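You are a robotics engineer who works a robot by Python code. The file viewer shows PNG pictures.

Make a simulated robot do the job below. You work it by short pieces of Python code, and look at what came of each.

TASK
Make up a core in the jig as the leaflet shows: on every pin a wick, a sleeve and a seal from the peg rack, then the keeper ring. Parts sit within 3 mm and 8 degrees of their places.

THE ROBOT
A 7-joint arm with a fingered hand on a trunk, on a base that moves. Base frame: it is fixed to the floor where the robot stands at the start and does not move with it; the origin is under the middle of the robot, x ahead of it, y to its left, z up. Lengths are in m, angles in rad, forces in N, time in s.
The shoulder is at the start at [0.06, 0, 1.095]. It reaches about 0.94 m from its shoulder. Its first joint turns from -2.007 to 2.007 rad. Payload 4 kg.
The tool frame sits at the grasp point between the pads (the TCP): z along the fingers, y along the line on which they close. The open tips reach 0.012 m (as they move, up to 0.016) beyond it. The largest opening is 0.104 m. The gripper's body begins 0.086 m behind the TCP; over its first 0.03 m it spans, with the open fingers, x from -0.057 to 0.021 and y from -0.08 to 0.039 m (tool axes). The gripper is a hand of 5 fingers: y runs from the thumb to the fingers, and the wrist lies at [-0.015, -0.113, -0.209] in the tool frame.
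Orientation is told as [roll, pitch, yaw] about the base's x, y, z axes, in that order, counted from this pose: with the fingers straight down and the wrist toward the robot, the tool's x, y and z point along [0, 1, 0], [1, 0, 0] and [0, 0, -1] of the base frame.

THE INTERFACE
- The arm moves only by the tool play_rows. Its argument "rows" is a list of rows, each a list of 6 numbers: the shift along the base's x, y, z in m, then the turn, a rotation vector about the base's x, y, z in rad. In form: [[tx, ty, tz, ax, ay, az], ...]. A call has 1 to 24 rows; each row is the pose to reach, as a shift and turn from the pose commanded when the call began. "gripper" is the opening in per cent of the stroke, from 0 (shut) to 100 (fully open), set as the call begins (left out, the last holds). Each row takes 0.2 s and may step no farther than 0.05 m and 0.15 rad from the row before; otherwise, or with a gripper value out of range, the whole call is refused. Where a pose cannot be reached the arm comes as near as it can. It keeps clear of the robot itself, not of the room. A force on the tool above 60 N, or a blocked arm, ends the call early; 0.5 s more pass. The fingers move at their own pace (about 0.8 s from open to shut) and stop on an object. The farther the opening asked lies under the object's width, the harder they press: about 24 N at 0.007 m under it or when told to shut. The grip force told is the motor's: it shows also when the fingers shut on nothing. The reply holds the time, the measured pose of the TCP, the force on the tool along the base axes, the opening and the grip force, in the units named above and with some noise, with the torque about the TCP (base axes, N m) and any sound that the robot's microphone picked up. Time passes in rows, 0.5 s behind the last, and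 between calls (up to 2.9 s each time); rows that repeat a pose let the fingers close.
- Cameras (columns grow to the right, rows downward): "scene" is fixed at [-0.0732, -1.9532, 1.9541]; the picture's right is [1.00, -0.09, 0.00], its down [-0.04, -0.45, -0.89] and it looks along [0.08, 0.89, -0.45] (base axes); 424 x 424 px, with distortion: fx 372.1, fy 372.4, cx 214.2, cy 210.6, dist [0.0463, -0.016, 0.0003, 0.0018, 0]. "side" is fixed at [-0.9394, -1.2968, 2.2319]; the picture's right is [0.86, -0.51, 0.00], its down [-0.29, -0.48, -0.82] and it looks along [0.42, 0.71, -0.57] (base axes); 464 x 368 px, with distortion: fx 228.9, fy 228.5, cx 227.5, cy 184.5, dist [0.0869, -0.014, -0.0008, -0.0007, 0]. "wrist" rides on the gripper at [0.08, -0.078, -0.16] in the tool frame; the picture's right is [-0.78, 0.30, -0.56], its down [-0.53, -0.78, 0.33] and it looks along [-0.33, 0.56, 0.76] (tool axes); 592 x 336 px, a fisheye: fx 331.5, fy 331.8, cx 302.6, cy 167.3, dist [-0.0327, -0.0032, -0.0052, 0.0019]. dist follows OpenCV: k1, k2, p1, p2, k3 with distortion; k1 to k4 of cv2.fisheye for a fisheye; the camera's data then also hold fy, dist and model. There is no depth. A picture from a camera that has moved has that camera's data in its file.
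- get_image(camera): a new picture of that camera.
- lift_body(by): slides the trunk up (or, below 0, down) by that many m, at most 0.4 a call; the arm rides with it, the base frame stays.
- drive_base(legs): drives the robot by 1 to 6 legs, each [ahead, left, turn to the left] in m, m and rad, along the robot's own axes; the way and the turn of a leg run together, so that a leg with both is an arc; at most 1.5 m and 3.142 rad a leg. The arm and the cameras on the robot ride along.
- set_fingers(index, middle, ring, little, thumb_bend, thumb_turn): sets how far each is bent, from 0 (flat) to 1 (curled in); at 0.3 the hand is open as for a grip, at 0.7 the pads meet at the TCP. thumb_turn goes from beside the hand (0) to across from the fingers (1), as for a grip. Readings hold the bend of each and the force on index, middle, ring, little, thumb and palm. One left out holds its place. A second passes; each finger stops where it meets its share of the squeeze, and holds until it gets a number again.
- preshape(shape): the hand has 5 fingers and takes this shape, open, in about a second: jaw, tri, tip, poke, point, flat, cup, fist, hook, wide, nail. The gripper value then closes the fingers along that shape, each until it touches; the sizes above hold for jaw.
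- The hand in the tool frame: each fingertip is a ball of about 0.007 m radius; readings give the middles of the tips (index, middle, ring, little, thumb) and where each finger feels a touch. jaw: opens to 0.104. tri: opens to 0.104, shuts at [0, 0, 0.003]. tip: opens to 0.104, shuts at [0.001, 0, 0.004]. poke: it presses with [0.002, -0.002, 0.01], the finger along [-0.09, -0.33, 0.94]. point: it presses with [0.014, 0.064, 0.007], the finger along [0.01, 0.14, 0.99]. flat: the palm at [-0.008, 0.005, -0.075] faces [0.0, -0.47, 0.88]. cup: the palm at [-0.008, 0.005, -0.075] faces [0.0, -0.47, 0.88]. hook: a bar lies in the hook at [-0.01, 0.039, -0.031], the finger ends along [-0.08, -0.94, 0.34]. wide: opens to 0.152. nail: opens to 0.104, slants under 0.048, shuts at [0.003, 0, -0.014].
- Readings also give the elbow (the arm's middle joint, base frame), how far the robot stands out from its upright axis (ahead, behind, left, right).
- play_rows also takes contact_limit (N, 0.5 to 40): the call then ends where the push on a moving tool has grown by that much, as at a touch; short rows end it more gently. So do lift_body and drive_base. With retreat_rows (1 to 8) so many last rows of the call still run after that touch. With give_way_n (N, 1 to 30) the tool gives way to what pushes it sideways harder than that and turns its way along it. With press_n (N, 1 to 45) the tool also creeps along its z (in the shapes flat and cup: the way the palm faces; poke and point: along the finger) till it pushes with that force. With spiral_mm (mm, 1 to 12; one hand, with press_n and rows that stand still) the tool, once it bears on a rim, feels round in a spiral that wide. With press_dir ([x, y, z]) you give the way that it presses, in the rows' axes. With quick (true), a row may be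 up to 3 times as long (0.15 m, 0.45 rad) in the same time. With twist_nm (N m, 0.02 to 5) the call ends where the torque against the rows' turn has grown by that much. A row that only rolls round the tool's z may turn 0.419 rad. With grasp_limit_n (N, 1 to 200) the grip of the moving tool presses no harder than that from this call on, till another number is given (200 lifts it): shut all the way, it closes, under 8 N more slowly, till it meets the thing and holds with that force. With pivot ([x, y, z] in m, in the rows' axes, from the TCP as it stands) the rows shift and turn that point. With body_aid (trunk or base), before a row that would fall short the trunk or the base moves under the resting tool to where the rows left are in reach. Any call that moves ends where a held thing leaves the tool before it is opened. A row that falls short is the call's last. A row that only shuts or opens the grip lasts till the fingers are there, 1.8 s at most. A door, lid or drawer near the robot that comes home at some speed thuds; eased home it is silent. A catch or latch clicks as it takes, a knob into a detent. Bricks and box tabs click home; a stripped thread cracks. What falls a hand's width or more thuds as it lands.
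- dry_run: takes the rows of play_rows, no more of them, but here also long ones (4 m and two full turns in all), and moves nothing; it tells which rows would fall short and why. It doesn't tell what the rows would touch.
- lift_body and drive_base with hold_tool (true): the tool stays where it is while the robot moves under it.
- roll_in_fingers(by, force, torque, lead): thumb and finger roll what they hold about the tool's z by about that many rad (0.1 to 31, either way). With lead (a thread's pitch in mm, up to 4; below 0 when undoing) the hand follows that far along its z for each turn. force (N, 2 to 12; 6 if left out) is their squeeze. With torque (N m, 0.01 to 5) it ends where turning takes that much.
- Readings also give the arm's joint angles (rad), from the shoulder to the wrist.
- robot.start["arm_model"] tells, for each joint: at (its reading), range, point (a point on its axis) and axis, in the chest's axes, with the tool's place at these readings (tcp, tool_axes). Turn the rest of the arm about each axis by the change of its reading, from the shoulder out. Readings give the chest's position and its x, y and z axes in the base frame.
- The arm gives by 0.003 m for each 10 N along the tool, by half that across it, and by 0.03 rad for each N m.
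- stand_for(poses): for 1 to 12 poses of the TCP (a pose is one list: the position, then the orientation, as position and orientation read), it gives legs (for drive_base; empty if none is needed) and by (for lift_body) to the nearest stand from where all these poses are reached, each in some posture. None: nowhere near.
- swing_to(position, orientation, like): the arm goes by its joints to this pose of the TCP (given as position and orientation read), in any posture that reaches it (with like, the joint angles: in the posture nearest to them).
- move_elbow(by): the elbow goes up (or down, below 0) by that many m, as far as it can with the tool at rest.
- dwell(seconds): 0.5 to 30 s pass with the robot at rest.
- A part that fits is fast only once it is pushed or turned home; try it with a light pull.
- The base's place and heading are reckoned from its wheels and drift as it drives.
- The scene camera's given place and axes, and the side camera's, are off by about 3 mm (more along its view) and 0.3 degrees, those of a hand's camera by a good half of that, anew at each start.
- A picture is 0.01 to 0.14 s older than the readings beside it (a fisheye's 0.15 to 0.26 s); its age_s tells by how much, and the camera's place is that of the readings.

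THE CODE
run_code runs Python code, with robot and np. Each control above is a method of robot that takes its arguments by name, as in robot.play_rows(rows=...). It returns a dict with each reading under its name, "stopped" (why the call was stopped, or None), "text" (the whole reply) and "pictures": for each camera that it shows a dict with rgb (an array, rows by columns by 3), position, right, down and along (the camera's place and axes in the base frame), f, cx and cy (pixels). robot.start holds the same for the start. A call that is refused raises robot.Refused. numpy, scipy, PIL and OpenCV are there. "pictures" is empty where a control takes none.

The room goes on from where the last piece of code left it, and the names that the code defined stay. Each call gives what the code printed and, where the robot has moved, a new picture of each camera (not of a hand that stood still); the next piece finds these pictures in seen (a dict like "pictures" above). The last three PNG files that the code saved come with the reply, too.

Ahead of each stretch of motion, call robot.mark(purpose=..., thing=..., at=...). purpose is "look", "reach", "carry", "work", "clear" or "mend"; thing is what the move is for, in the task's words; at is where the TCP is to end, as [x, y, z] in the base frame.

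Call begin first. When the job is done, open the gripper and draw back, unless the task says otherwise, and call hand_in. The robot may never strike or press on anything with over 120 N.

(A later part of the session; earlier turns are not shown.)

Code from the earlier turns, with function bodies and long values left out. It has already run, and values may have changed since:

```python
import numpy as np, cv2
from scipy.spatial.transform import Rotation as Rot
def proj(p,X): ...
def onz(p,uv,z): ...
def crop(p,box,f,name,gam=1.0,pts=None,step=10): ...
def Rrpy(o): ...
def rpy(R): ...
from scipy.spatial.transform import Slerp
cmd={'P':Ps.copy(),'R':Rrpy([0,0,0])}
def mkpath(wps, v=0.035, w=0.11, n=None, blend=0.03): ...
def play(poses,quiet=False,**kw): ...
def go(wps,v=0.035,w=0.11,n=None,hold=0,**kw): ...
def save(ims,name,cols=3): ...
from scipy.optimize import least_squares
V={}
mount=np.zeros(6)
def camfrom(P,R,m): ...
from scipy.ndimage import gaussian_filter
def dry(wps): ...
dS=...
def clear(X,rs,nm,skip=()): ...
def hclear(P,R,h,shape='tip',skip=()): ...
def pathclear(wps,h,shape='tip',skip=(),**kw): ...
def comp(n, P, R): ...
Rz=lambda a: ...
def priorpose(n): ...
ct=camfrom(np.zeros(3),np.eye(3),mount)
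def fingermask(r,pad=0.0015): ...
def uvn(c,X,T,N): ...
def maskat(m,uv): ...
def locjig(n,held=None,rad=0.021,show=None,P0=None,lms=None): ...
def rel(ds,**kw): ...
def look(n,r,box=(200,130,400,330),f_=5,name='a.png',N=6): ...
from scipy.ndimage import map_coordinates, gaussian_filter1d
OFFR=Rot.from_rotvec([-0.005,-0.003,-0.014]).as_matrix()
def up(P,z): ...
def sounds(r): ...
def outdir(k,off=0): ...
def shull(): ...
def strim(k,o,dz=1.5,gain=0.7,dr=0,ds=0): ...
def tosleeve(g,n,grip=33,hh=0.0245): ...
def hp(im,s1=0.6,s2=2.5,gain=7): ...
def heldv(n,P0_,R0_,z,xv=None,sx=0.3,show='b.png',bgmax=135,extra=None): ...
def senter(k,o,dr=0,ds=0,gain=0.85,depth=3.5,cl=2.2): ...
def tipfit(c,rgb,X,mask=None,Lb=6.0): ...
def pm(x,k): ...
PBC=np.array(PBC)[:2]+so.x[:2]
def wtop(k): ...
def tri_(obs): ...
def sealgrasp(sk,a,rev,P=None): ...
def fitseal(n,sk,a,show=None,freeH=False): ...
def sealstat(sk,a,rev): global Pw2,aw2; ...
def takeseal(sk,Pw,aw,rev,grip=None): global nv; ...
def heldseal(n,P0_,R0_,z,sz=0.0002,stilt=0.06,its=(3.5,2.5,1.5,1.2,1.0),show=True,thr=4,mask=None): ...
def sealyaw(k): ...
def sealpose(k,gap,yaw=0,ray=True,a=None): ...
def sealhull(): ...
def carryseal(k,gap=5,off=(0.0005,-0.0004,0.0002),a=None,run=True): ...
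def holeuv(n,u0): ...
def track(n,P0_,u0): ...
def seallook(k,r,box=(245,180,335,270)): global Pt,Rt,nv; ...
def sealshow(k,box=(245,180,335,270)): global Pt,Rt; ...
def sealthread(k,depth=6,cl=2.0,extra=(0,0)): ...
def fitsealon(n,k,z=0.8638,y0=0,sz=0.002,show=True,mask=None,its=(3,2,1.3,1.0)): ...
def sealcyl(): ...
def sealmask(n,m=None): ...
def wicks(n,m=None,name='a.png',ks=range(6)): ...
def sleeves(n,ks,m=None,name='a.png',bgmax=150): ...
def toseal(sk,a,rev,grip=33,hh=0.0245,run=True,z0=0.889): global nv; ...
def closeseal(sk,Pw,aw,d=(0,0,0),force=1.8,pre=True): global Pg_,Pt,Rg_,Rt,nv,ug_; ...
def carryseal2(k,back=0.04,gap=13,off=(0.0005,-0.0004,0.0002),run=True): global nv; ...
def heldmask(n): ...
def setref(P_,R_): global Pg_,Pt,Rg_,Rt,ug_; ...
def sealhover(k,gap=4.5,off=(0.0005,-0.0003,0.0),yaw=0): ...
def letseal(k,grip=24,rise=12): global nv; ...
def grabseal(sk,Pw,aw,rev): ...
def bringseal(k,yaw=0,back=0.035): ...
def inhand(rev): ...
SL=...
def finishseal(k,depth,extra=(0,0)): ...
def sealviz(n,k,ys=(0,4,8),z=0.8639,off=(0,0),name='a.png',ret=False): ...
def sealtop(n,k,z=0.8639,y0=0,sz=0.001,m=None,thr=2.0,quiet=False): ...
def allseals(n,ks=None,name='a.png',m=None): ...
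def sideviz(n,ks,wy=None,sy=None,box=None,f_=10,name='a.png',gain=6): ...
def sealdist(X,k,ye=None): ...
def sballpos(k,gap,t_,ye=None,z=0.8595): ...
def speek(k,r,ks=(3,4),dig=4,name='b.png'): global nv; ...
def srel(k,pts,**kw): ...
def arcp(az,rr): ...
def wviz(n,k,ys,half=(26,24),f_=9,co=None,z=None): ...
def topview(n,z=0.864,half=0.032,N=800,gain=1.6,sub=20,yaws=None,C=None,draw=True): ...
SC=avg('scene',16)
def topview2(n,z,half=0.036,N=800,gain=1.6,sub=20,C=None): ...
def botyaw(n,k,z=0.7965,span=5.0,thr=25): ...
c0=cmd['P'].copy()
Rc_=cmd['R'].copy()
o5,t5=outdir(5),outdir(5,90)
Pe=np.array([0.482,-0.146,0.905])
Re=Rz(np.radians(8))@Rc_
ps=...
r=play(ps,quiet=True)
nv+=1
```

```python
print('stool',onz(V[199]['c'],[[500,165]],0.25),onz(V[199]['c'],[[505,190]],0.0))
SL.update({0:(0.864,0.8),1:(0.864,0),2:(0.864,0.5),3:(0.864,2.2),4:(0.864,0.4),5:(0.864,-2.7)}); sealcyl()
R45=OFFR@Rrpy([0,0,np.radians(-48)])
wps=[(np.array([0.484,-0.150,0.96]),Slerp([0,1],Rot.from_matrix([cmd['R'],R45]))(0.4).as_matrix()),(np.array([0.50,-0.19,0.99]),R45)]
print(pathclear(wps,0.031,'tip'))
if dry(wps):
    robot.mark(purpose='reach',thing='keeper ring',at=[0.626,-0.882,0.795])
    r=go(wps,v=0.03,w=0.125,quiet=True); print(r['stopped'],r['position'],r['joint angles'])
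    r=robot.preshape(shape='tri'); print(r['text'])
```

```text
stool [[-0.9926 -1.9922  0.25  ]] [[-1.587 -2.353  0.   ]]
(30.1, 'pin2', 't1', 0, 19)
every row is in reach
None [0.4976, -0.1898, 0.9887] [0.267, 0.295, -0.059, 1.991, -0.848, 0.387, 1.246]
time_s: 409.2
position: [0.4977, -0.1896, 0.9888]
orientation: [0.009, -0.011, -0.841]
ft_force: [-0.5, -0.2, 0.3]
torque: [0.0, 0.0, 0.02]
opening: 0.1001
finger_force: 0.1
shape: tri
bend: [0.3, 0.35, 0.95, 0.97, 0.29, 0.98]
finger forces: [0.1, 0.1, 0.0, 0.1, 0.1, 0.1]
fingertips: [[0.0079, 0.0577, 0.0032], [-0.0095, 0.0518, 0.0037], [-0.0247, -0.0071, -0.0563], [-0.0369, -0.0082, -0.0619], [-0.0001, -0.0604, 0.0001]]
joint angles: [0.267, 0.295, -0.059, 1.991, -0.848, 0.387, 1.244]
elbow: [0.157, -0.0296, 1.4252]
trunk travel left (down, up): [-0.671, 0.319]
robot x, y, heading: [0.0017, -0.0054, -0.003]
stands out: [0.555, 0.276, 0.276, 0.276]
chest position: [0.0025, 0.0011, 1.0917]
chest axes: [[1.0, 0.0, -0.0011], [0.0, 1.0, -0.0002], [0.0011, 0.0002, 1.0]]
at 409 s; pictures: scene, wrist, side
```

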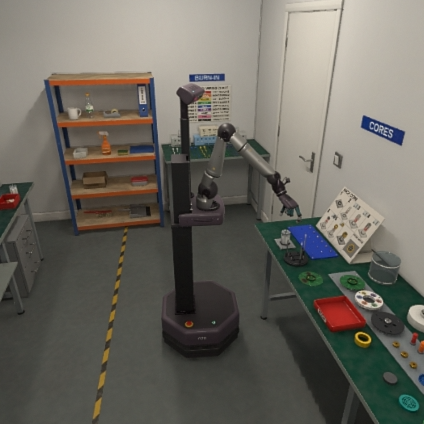

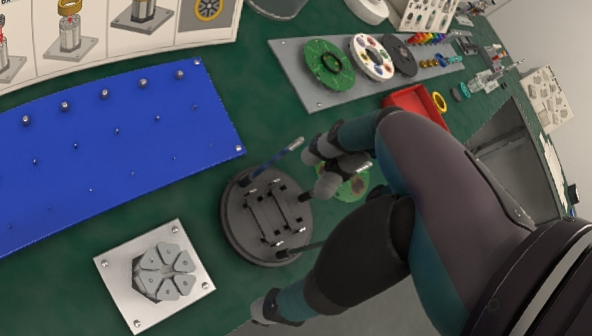

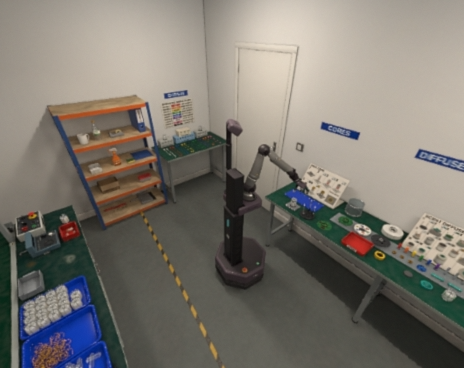

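```python
nv+=1; look(nv,r,name=None,N=8)
r=robot.drive_base(legs=[[0.05,-0.47,0.0]]); print(r['text'])
```

```text
time_s: 412.1
position: [0.5492, -0.6611, 0.9894]
orientation: [0.008, -0.011, -0.836]
ft_force: [0.0, 0.0, -0.1]
torque: [0.03, 0.0, -0.02]
opening: 0.0973
finger_force: 0.1
shape: tri
bend: [0.31, 0.3, 0.95, 0.97, 0.34, 0.98]
finger forces: [0.0, 0.1, 0.0, 0.1, 0.0, 0.1]
fingertips: [[0.0077, 0.0574, 0.0041], [-0.0096, 0.0595, 0.0043], [-0.0247, -0.0071, -0.0563], [-0.0369, -0.0082, -0.0619], [-0.0001, -0.0604, 0.0001]]
joint angles: [0.269, 0.295, -0.058, 1.99, -0.845, 0.387, 1.243]
elbow: [0.2112, -0.499, 1.4291]
trunk travel left (down, up): [-0.671, 0.319]
robot x, y, heading: [0.052, -0.475, 0.008]
stands out: [0.554, 0.276, 0.276, 0.276]
chest position: [0.0514, -0.4722, 1.0902]
chest axes: [[1.0, 0.004, -0.001], [-0.0041, 1.0, -0.0008], [0.001, 0.0008, 1.0]]
at 412 s; pictures: scene, wrist, side
```

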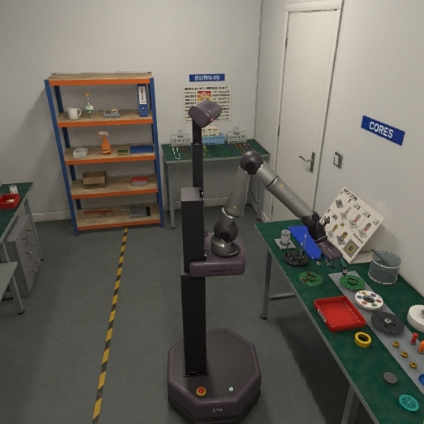

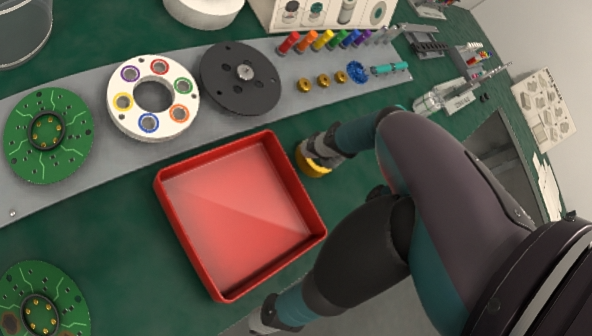

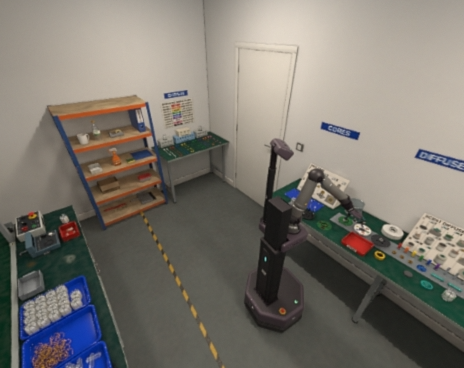

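```python
cmd['P']=np.array(r['position']); cmd['R']=Rz(0.003)@cmd['R']
nv+=1; look(nv,r,name=None,N=8)
R45=OFFR@Rrpy([0,0,np.radians(-45)])
wps=[(np.array([0.60,-0.82,0.915]),R45),(np.array([0.624,-0.879,0.865]),R45),(np.array([0.626,-0.882,0.842]),R45)]
if dry(wps+[(np.array([0.626,-0.882,0.79]),R45)]):
    r=go(wps,v=0.032,hold=2,gripper=88,quiet=True); print(r['stopped'],r['position'],r['opening'],r['fingertips'],r['joint angles'])
    nv+=1; look(nv,r,box=(170,130,400,336),f_=6,N=12)
```

```text
every row is in reach
None [0.6278, -0.8835, 0.8427] 0.0935 [[0.0084, 0.0534, 0.0045], [-0.0093, 0.0528, 0.0046], [-0.0244, -0.0069, -0.0551], [-0.037, -0.0078, -0.0618], [0.0, -0.0535, 0.0025]] [0.768, 0.962, 0.14, 1.375, -0.817, 0.208, 0.82]
at 420 s; pictures: scene, wrist, side, a.png
```

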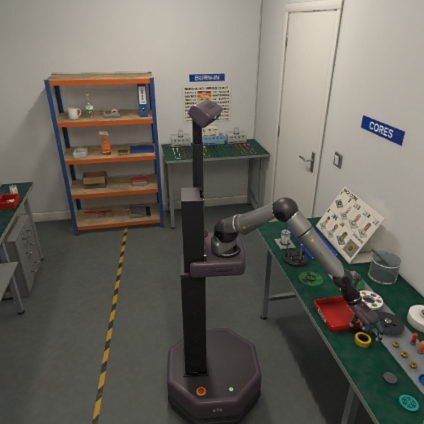

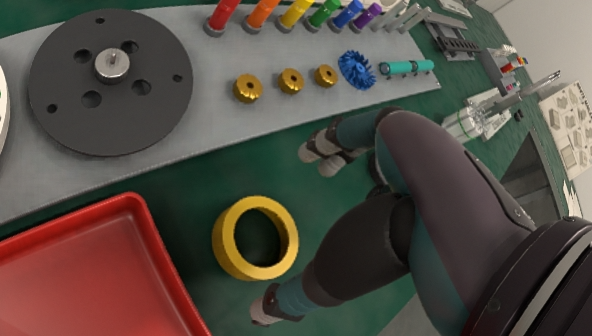

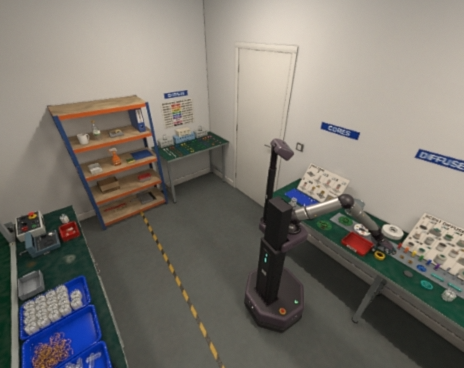

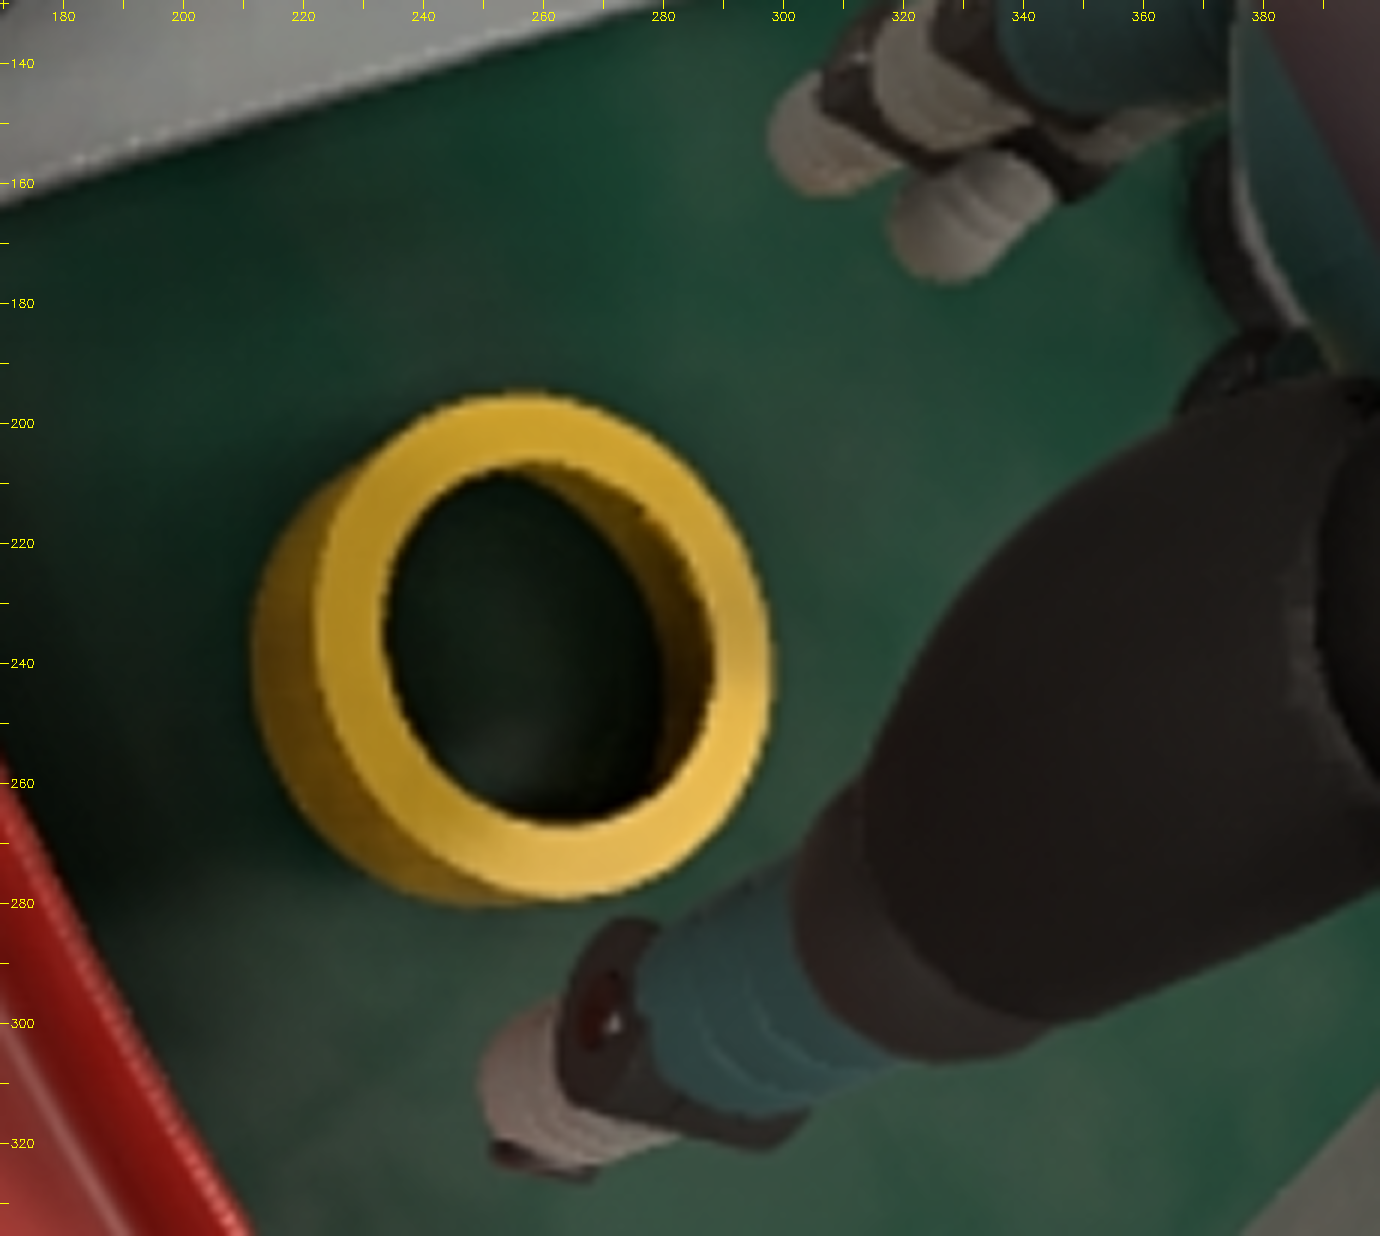

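```python
def ringpts(c,C,Rr,dm):
    Ro,Ri,Rb,H=dm; th=np.radians(np.arange(0,360,3.)); e=np.c_[np.cos(th),np.sin(th),0*th]@Rr.T; t=np.c_[-np.sin(th),np.cos(th),0*th]@Rr.T; ax=Rr[:,2]
    X=[C+Ro*e,C+Ri*e,C+Ro*e-H*ax,C+Rb*e-H*ax]; cam=c['position']
    face=lambda X_,n_:((cam-X_)*n_).sum(1)/np.linalg.norm(cam-X_,axis=1)
    # bottom inner edge: seen through the top hole
    d=cam-X[3]; q=X[3]+d*(H/(d@ax))[:,None]; q2=X[3]+d*((H-0.003)/(d@ax))[:,None]+0.003*ax
    vis=[np.ones(len(th),bool),np.ones(len(th),bool),face(X[2],e)>0.10,(np.linalg.norm(q-C,axis=1)<Ri-0.0015)&(np.linalg.norm(q2-C,axis=1)<Ri-0.0012)]
    G=np.concatenate([np.full(len(th),i) for i in range(4)]); N=np.vstack([e,-e,e,-e]); T=np.vstack([t]*4)
    return np.vstack(X),T,N,G,np.concatenate(vis)
def ringedges(c,rgb,C,Rr,dm,L,mask=None,thr=6):
    X,T,N,G,vis=ringpts(c,C,Rr,dm); uv,nn=uvn(c,X,T,N); ch=lambda a:0.5*(a[...,0].astype(float)+a[...,1])-a[...,2]
    g=gaussian_filter(ch(rgb),0.4); ts=np.arange(-L-1.5,L+1.51,0.1); pr=map_coordinates(g,[uv[:,1,None]+ts*nn[:,1,None],uv[:,0,None]+ts*nn[:,0,None]],order=3,mode='nearest'); gr=-np.gradient(pr,0.1,axis=1)
    gr[:,np.abs(ts)>L]=-1; j=gr.argmax(1); st=gr.max(1); e=uv+ts[j][:,None]*nn; ok=vis&(st>thr)&(np.abs(ts[j])<L-0.05)&(uv[:,1]<333)
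    if mask is not None: ok&=(maskat(mask,uv)==0)&(maskat(mask,uv+1.5*nn)==0)
    return e,nn,ok,G,st
def fitring(c,rgb,C,Rr,dm,freedim=False,zbot=None,stilt=0.003,sC=(0.02,0.02,0.02),mask=None,its=(7,4,2.5,1.5,1.2),thr=4,show=None):
    x=np.zeros(10); dm=np.array(dm,float); R0_=Rr.copy()
    def un(x): return C+x[:3],Rot.from_rotvec(R0_@np.r_[x[3:5],0]).as_matrix()@R0_,dm+x[5:9]
    for L in its:
        e,nn,ok,G,st=ringedges(c,rgb,*un(x),L,mask,thr)
        def f(x):
            C_,R_,d_=un(x); X=ringpts(c,C_,R_,d_)[0]
            return np.r_[((((proj(c,X)-e)*nn).sum(1)+x[9])/0.3)[ok],x[:3]/np.array(sC),x[3:5]/stilt,x[5:9]/(0.005 if freedim else 1e-5),x[9]/0.1,[(C_[2]-d_[3]-zbot)/0.0002] if zbot else []]
        so=least_squares(f,x,x_scale=[1e-3]*3+[.01]*2+[1e-3]*4+[.2],loss='soft_l1' if L>2 else 'cauchy'); x=so.x
    C_,R_,d_=un(x); sd=np.sqrt(np.diag(np.linalg.inv(so.jac.T@so.jac)))
    print('ring n',np.bincount(G[ok],minlength=4),'med',round(np.median(np.abs(so.fun[:ok.sum()]))*.3,2),'C',np.round(C_*1e3,2),'axis',np.round(R_[:,2],4),'dims',np.round(d_*1e3,2),'bias',round(x[9],2),'sd',np.round(sd[:5]*1e3,2))
    if show:
        X,_,_,G2,vis=ringpts(c,C_,R_,d_); u=proj(c,X); box=tuple(int(v) for v in np.r_[u.min(0)-8,np.minimum(u.max(0)+8,[592,336])]); crop(np.clip(255*(rgb/255.)**0.75,0,255).astype(np.uint8),box,9,show,pts=u[ok])
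    return C_,R_,d_
Pp_,Rp_=priorpose(nv); V[nv]['P'],V[nv]['R']=Pp_,Rp_; V[nv]['c']=dict(camfrom(Pp_,Rp_,mount),rgb=V[nv]['W']['rgb']); c_=V[nv]['c']
C0_=onz(c_,[[260.5,237]],0.801)[0]; print(C0_,Pp_,rpy(Rp_))
RCw,RRw,RD=fitring(c_,c_['rgb'],C0_,np.eye(3),(0.032,0.023,0.028,0.024),freedim=True,zbot=0.777,show='a.png')
```

```text
[ 0.6297 -0.8799  0.801 ] [ 0.6282 -0.8828  0.8427] [ 0.0051 -0.0135 -0.7901]
ring n [120 120  41  31] med 0.03 C [ 629.73 -882.24  798.76] axis [-0.0008 -0.003   1.    ] dims [28.97 22.16 28.48 21.76] bias 0.99 sd [0.02 0.15 0.27 2.91 1.8 ]
at 420 s; pictures: a.png
```

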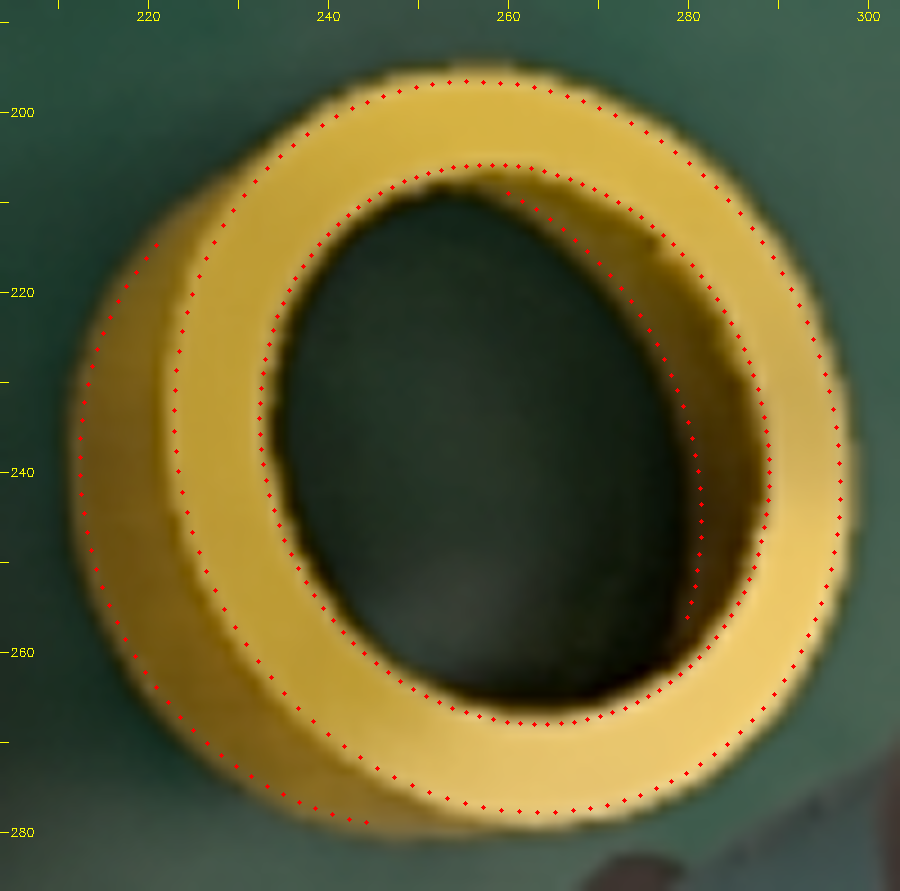

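```python
def fitring(c,rgb,C,Rr,dm,freedim=False,zbot=None,stilt=0.003,sC=(0.02,0.02,0.02),mask=None,its=(7,4,2.5,1.5,1.2),thr=4,show=None,quiet=False):
    x=np.zeros(9 if freedim else 5); dm=np.array(dm,float); R0_=Rr.copy()
    def un(x): return C+x[:3],Rot.from_rotvec(R0_@np.r_[x[3:5],0]).as_matrix()@R0_,dm+(x[5:9] if freedim else 0)
    for L in its:
        e,nn,ok,G,st=ringedges(c,rgb,*un(x),L,mask,thr); wt=np.ones(len(ok))
        for it in range(3):
            def f(x):
                C_,R_,d_=un(x); X=ringpts(c,C_,R_,d_)[0]
                return np.r_[((((proj(c,X)-e)*nn).sum(1))*wt/0.3)[ok],x[:3]/np.array(sC),x[3:5]/stilt,x[5:9]/0.005 if freedim else [],[(C_[2]-d_[3]-zbot)/0.0001] if zbot else []]
            so=least_squares(f,x,x_scale=([1e-3]*3+[.01]*2+[1e-3]*4)[:len(x)]); x=so.x
            rs=((proj(c,ringpts(c,*un(x))[0])-e)*nn).sum(1); wt=1/np.sqrt(1+(rs/(0.25*L))**2)
    C_,R_,d_=un(x); sd=np.sqrt(np.diag(np.linalg.inv(so.jac.T@so.jac)))
    if not quiet: print('ring n',np.bincount(G[ok],minlength=4),'med',round(np.median(np.abs(rs[ok])),2),'C',np.round(C_*1e3,2),'axis',np.round(R_[:,2],4),'dims',np.round(d_*1e3,2),'sd',np.round(sd*1e3,2))
    if show:
        X,_,_,G2,vis=ringpts(c,C_,R_,d_); u=proj(c,X); box=tuple(int(v) for v in np.r_[u.min(0)-8,np.minimum(u.max(0)+8,[592,336])]); crop(np.clip(255*(rgb/255.)**0.75,0,255).astype(np.uint8),box,8,show,pts=u[ok])
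    return C_,R_,d_
RCw,RRw,RD=fitring(c_,c_['rgb'],RCw,np.eye(3),RD,freedim=True,zbot=0.777,stilt=0.008,its=(3,2,1.5,1.2),show='a.png')
# table height from both wrist views: features on the grey plate
n1,n2=nv-1,nv
for n in (n1,):
    Pp_,Rp_=priorpose(n); V[n]['P'],V[n]['R']=Pp_,Rp_; V[n]['c']=dict(camfrom(Pp_,Rp_,mount),rgb=V[n]['W']['rgb'])
print('tray corner',onz(c_,[[135,193]],0.807),'plate edge',onz(c_,[[170,163],[280,130],[380,103]],0.783))
```

```text
ring n [120 120  40  32] med 0.19 C [ 629.74 -882.18  798.91] axis [-0.0004 -0.0007  1.    ] dims [29.85 21.23 27.36 21.91] sd [0.03 0.13 0.23 2.98 2.39 0.06 0.05 0.1  0.21]
tray corner [[ 0.6771 -0.804   0.807 ]] plate edge [[ 0.6992 -0.8389  0.783 ]
 [ 0.7116 -0.9429  0.783 ]
 [ 0.7312 -1.1041  0.783 ]]
at 420 s; pictures: a.png
```

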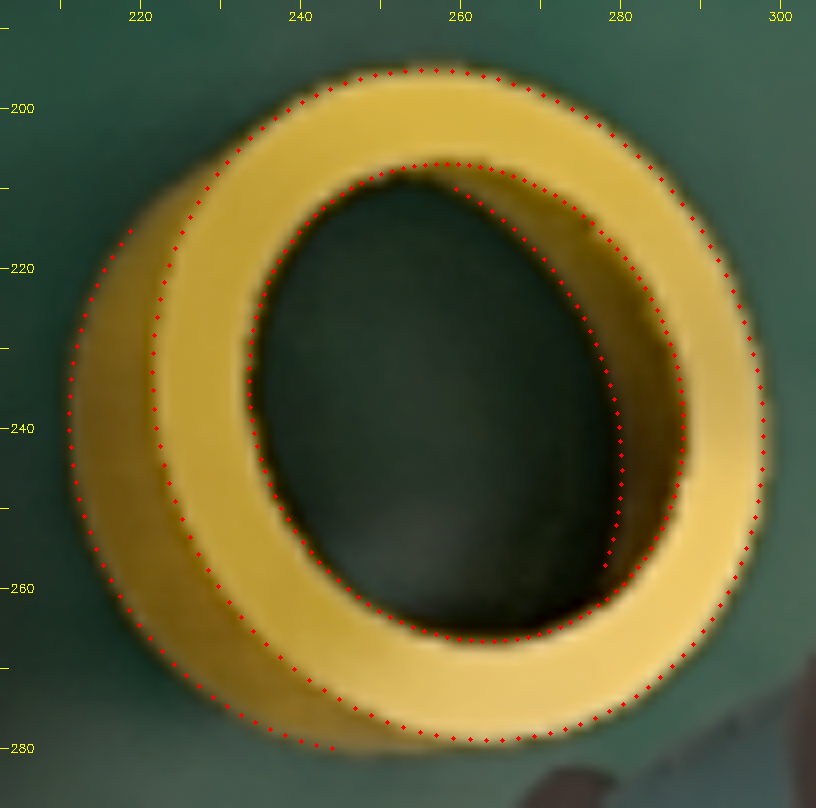

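```python
Rw_=Rrpy([0,0,np.radians(-45)]); Pw_=np.r_[RCw[:2],0.7945]-Rw_@np.array([-0.0003,0,0])
Pc_,Rc_=comp(nv,Pw_,Rw_); print(Pc_,rpy(Rc_))
r=go([(up(Pc_,0.028),Rc_),(up(Pc_,0.008),Rc_)],v=0.014,gripper=76,quiet=True)
r=go([(Pc_,Rc_)],n=2,hold=2,contact_limit=3,quiet=True); print(r['stopped'],r['position'],r['opening'],r['fingertips'],r['finger forces'],r.get('mean force'),r['joint angles'])
nv+=1; look(nv,r,box=(190,120,400,336),f_=6,N=12)
```

```text
[ 0.6278 -0.8811  0.7938] [-0.0064  0.0079 -0.7948]
None [0.6287, -0.8804, 0.7921] 0.0819 [[0.0092, 0.0465, 0.0033], [-0.0087, 0.0464, 0.0041], [-0.025, -0.0068, -0.0565], [-0.0365, -0.0076, -0.0616], [0.0002, -0.0473, 0.0039]] [0.0, 0.0, 0.1, 0.1, 0.1, 0.1] [-0.04, 0.14, 0.08] [0.717, 1.063, 0.063, 1.339, -0.812, 0.134, 0.855]
at 423 s; pictures: scene, wrist, side, a.png
```

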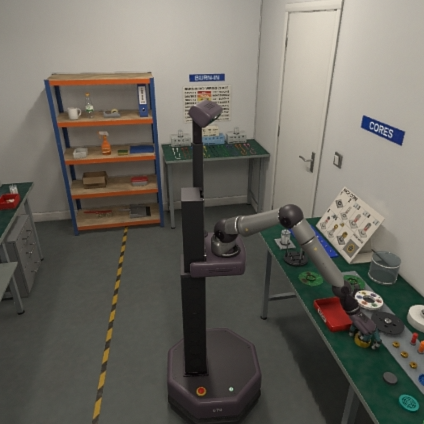

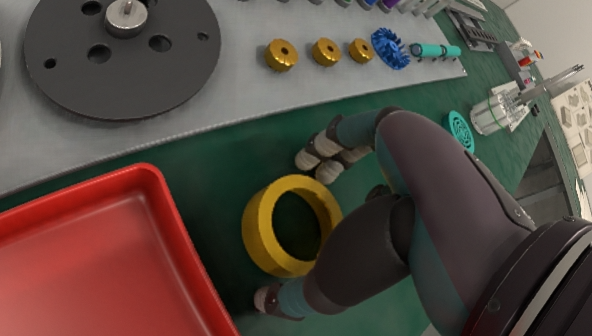

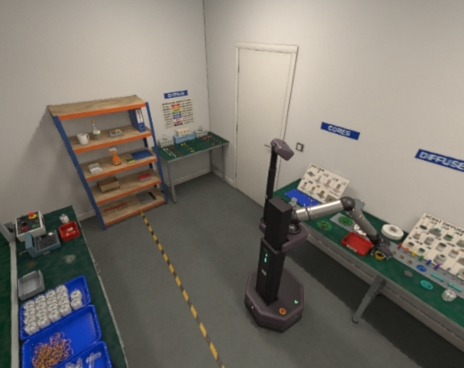

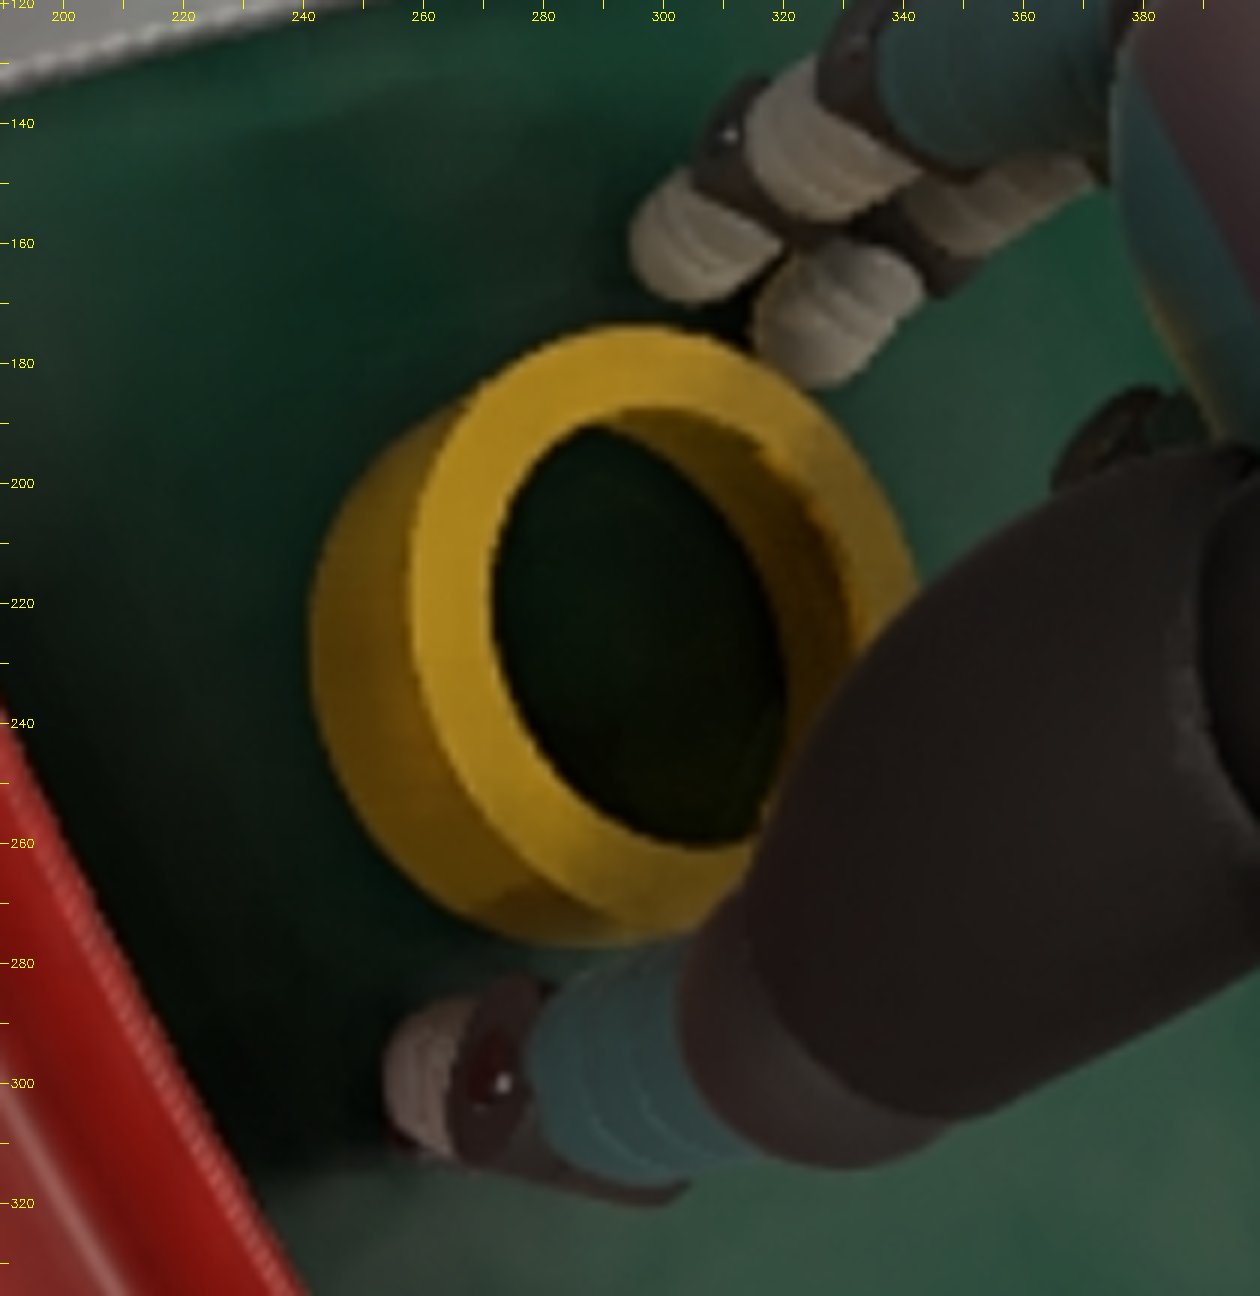

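```python
def trimask(r):
    m=np.zeros((336,592),np.uint8)
    cv2.fillPoly(m,[np.array([(376,112),(400,100),(480,150),(545,215),(592,212),(592,336),(250,336),(250,286),(272,277),(298,270),(309,259),(316,240),(327,222),(344,207),(362,195),(362,184),(372,160)])],1)
    return m
def prior(n):
    Pp_,Rp_=priorpose(n); V[n]['P'],V[n]['R']=Pp_,Rp_; V[n]['c']=dict(camfrom(Pp_,Rp_,mount),rgb=V[n]['W']['rgb']); return V[n]['c']
c_=prior(nv)
C2,R2,D2=fitring(c_,c_['rgb'],RCw,np.eye(3),RD,freedim=True,zbot=0.777,stilt=0.008,mask=trimask(r),show='a.png')
print('in tool',np.round(V[nv]['R'].T@(C2-V[nv]['P'])*1e3,2),np.round(V[nv]['R'].T@R2[:,2],4))
C3,R3,_=fitring(c_,c_['rgb'],C2,np.eye(3),RD,stilt=0.02,mask=trimask(r),its=(2,1.5,1.2))
print('in tool',np.round(V[nv]['R'].T@(C3-V[nv]['P'])*1e3,2),np.round(V[nv]['R'].T@R3[:,2],4))
```

```text
ring n [75 86 38 25] med 0.2 C [ 628.75 -880.71  798.84] axis [ 0.0034 -0.0081  1.    ] dims [29.75 21.23 27.64 21.84] sd [0.03 0.13 0.18 2.95 2.46 0.08 0.06 0.1  0.16]
in tool [-0.23  0.13 -6.92] [ 0.0018  0.0076 -1.    ]
ring n [75 86 38 25] med 0.2 C [ 628.76 -881.13  798.25] axis [ 0.     -0.0029  1.    ] dims [29.85 21.23 27.36 21.91] sd [0.03 0.1  0.17 1.45 2.55]
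in tool [-0.52  0.44 -6.32] [ 0.0031  0.0015 -1.    ]
at 423 s; pictures: a.png
```

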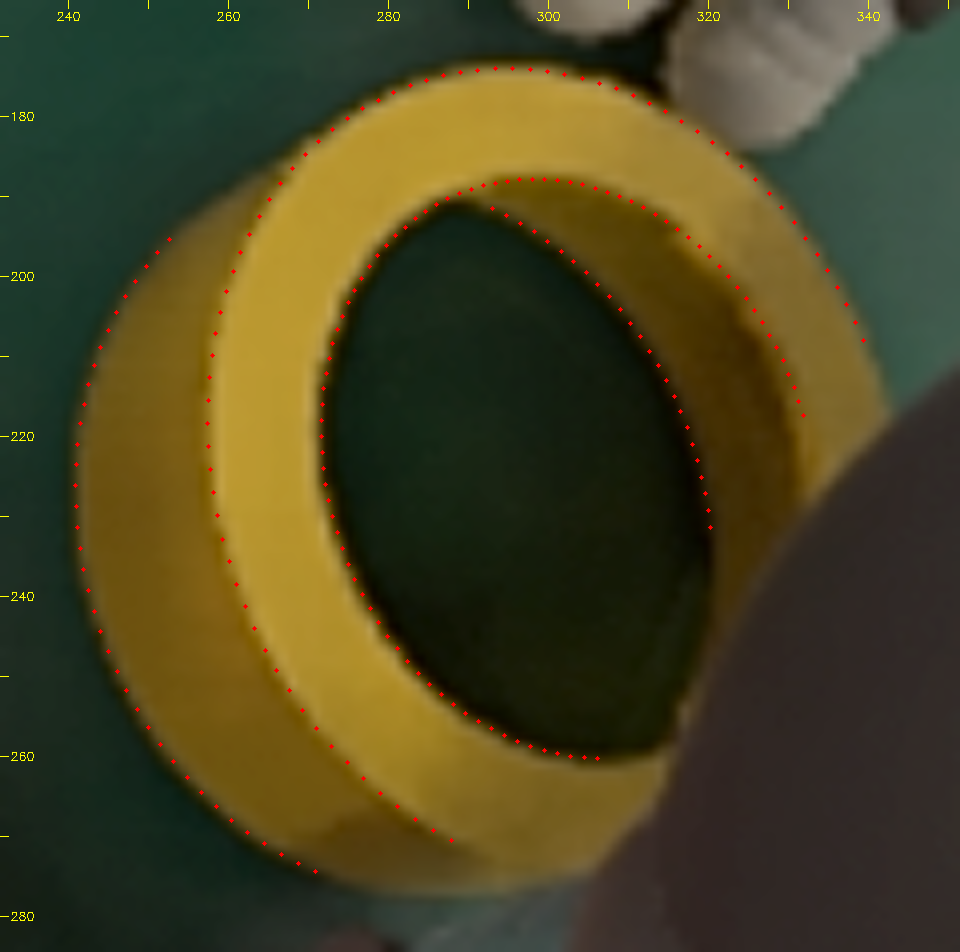

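```python
RD=np.array([0.0298,0.02123,0.0275,0.0219]); Crt=V[nv]['R'].T@(C2-V[nv]['P']); Rrt=V[nv]['R'].T@np.eye(3)
r=rel([(0,0,0.5)]*3,gripper=0,grasp_limit_n=7,quiet=True); print(r['text'])
nv+=1; look(nv,r,name=None,N=12)
Crt,Rrt,_=fitring(ct,V[nv]['W']['rgb'],Crt,Rrt,RD,stilt=0.03,mask=trimask(r),its=(4,2,1.5,1.2),show='a.png')
```

```text
time_s: 424.9
position: [0.6286, -0.8801, 0.7918]
orientation: [0.006, 0.001, -0.78]
ft_force: [0.3, -1.0, 0.4]
mean force: [0.0, -0.11, -0.18]
torque: [0.0, -0.02, 0.02]
opening: 0.0512
finger_force: 6.9
shape: tri
bend: [0.52, 0.52, 0.99, 1.0, 0.49, 1.0]
finger forces: [3.4, 4.1, 0.0, 0.0, 7.4, 0.0]
fingertips: [[0.0088, 0.0317, 0.0039], [-0.0077, 0.0301, 0.0039], [-0.0256, -0.0073, -0.061], [-0.0358, -0.0065, -0.067], [-0.0002, -0.0369, 0.0035]]
touch: [[0.0068, 0.0259, 0.0041], [-0.0069, 0.0256, 0.004], -, -, [-0.0005, -0.0308, 0.0031]]
joint angles: [0.719, 1.065, 0.066, 1.333, -0.812, 0.138, 0.853]
elbow: [0.344, -0.6731, 1.261]
joints allow a turn about the tool's z of: [1.745, -1.745]
trunk travel left (down, up): [-0.671, 0.319]
robot x, y, heading: [0.052, -0.4752, 0.008]
stands out: [0.628, 0.276, 0.276, 0.471]
chest position: [0.0527, -0.4756, 1.0905]
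chest axes: [[1.0, 0.0041, -0.0016], [-0.0041, 1.0, 0.0008], [0.0016, -0.0008, 1.0]]
ring n [74 84 35 23] med 0.2 C [-0.55 -0.95 -7.01] axis [-0.0083  0.0017 -1.    ] dims [29.8  21.23 27.5  21.9 ] sd [0.07 0.1  0.2  1.47 2.87]
at 425 s; pictures: scene, wrist, side, a.png
```

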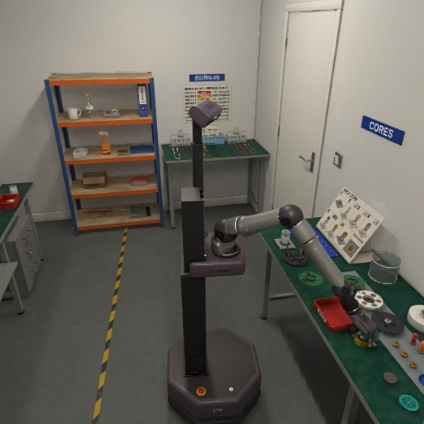

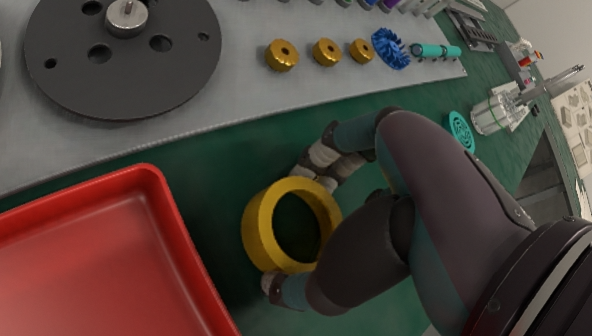

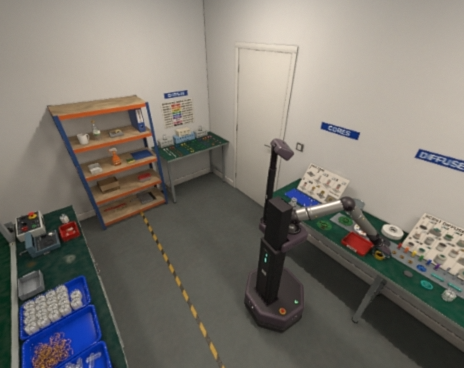

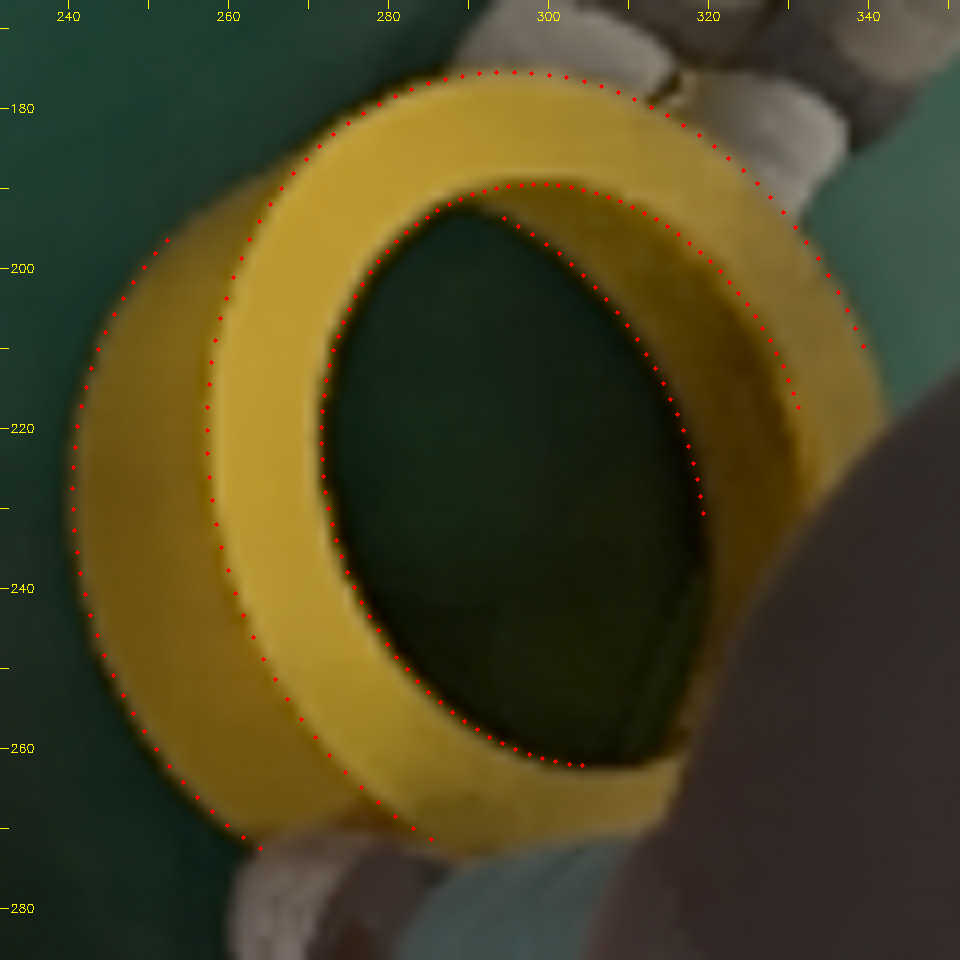

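```python
def ringpose(C,yaw):
    # true tool pose that puts the held ring's top centre at C, level, hand yaw as given
    R=Rrpy([0,0,np.radians(yaw)]); ax=R@Rrt[:,2]; R=Rot.from_rotvec(np.cross(ax,[0,0,1.])).as_matrix()@R
    return np.array(C)-R@Crt,R
YR=15
Pw_,Rw_=ringpose(np.r_[PBC[:2],0.922],YR); Rc_=OFFR@Rw_; P0_,R0c=cmd['P'].copy(),cmd['R'].copy(); sl=Slerp([0,1],Rot.from_matrix([R0c,Rc_]))
wps=[(up(P0_,0.045),R0c),(np.array([0.61,-0.80,0.905]),sl(0.1).as_matrix()),(np.array([0.56,-0.50,0.985]),sl(0.5).as_matrix()),(np.array([0.515,-0.21,0.985]),sl(0.92).as_matrix()),(up(Pw_,0.035),Rc_),(Pw_,Rc_)]
print(pathclear(wps,0.036,'tri',skip=('table',)))
cs=min(clear(np.array([P+R@(Crt+[0,0,0.011])]),np.array([0.032]),['ring'],skip=('table','jig'))[0] for P,R in mkpath(wps,v=0.005)[3:-10]); print(cs,len(mkpath(wps,v=0.043)))
ok_=dry(wps+[(up(Pw_,-0.06),Rc_)])
if ok_:
    robot.mark(purpose='carry',thing='keeper ring',at=[float(x) for x in np.r_[Pw_[:2],0.86]])
    r=go(wps,v=0.043,quiet=True); print(r['stopped'],r['opening'],r['finger forces'],sounds(r),r['joint angles'],r['elbow'],r['position'])
    nv+=1; look(nv,r,box=(140,130,380,336),f_=6,N=14)
```

```text
(38.9, 'pin3', 't1', 147, 148)
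(20.4, 'post3', 'ring') 22
every row is in reach
None 0.0503 [3.3, 4.0, 0.0, 0.1, 6.9, 0.0] [] [-0.539, 0.569, 0.326, 1.895, -1.408, 0.48, 1.742] [0.2704, -0.3724, 1.3866] [0.5019, -0.1328, 0.9143]
at 431 s; pictures: scene, wrist, side, a.png
```

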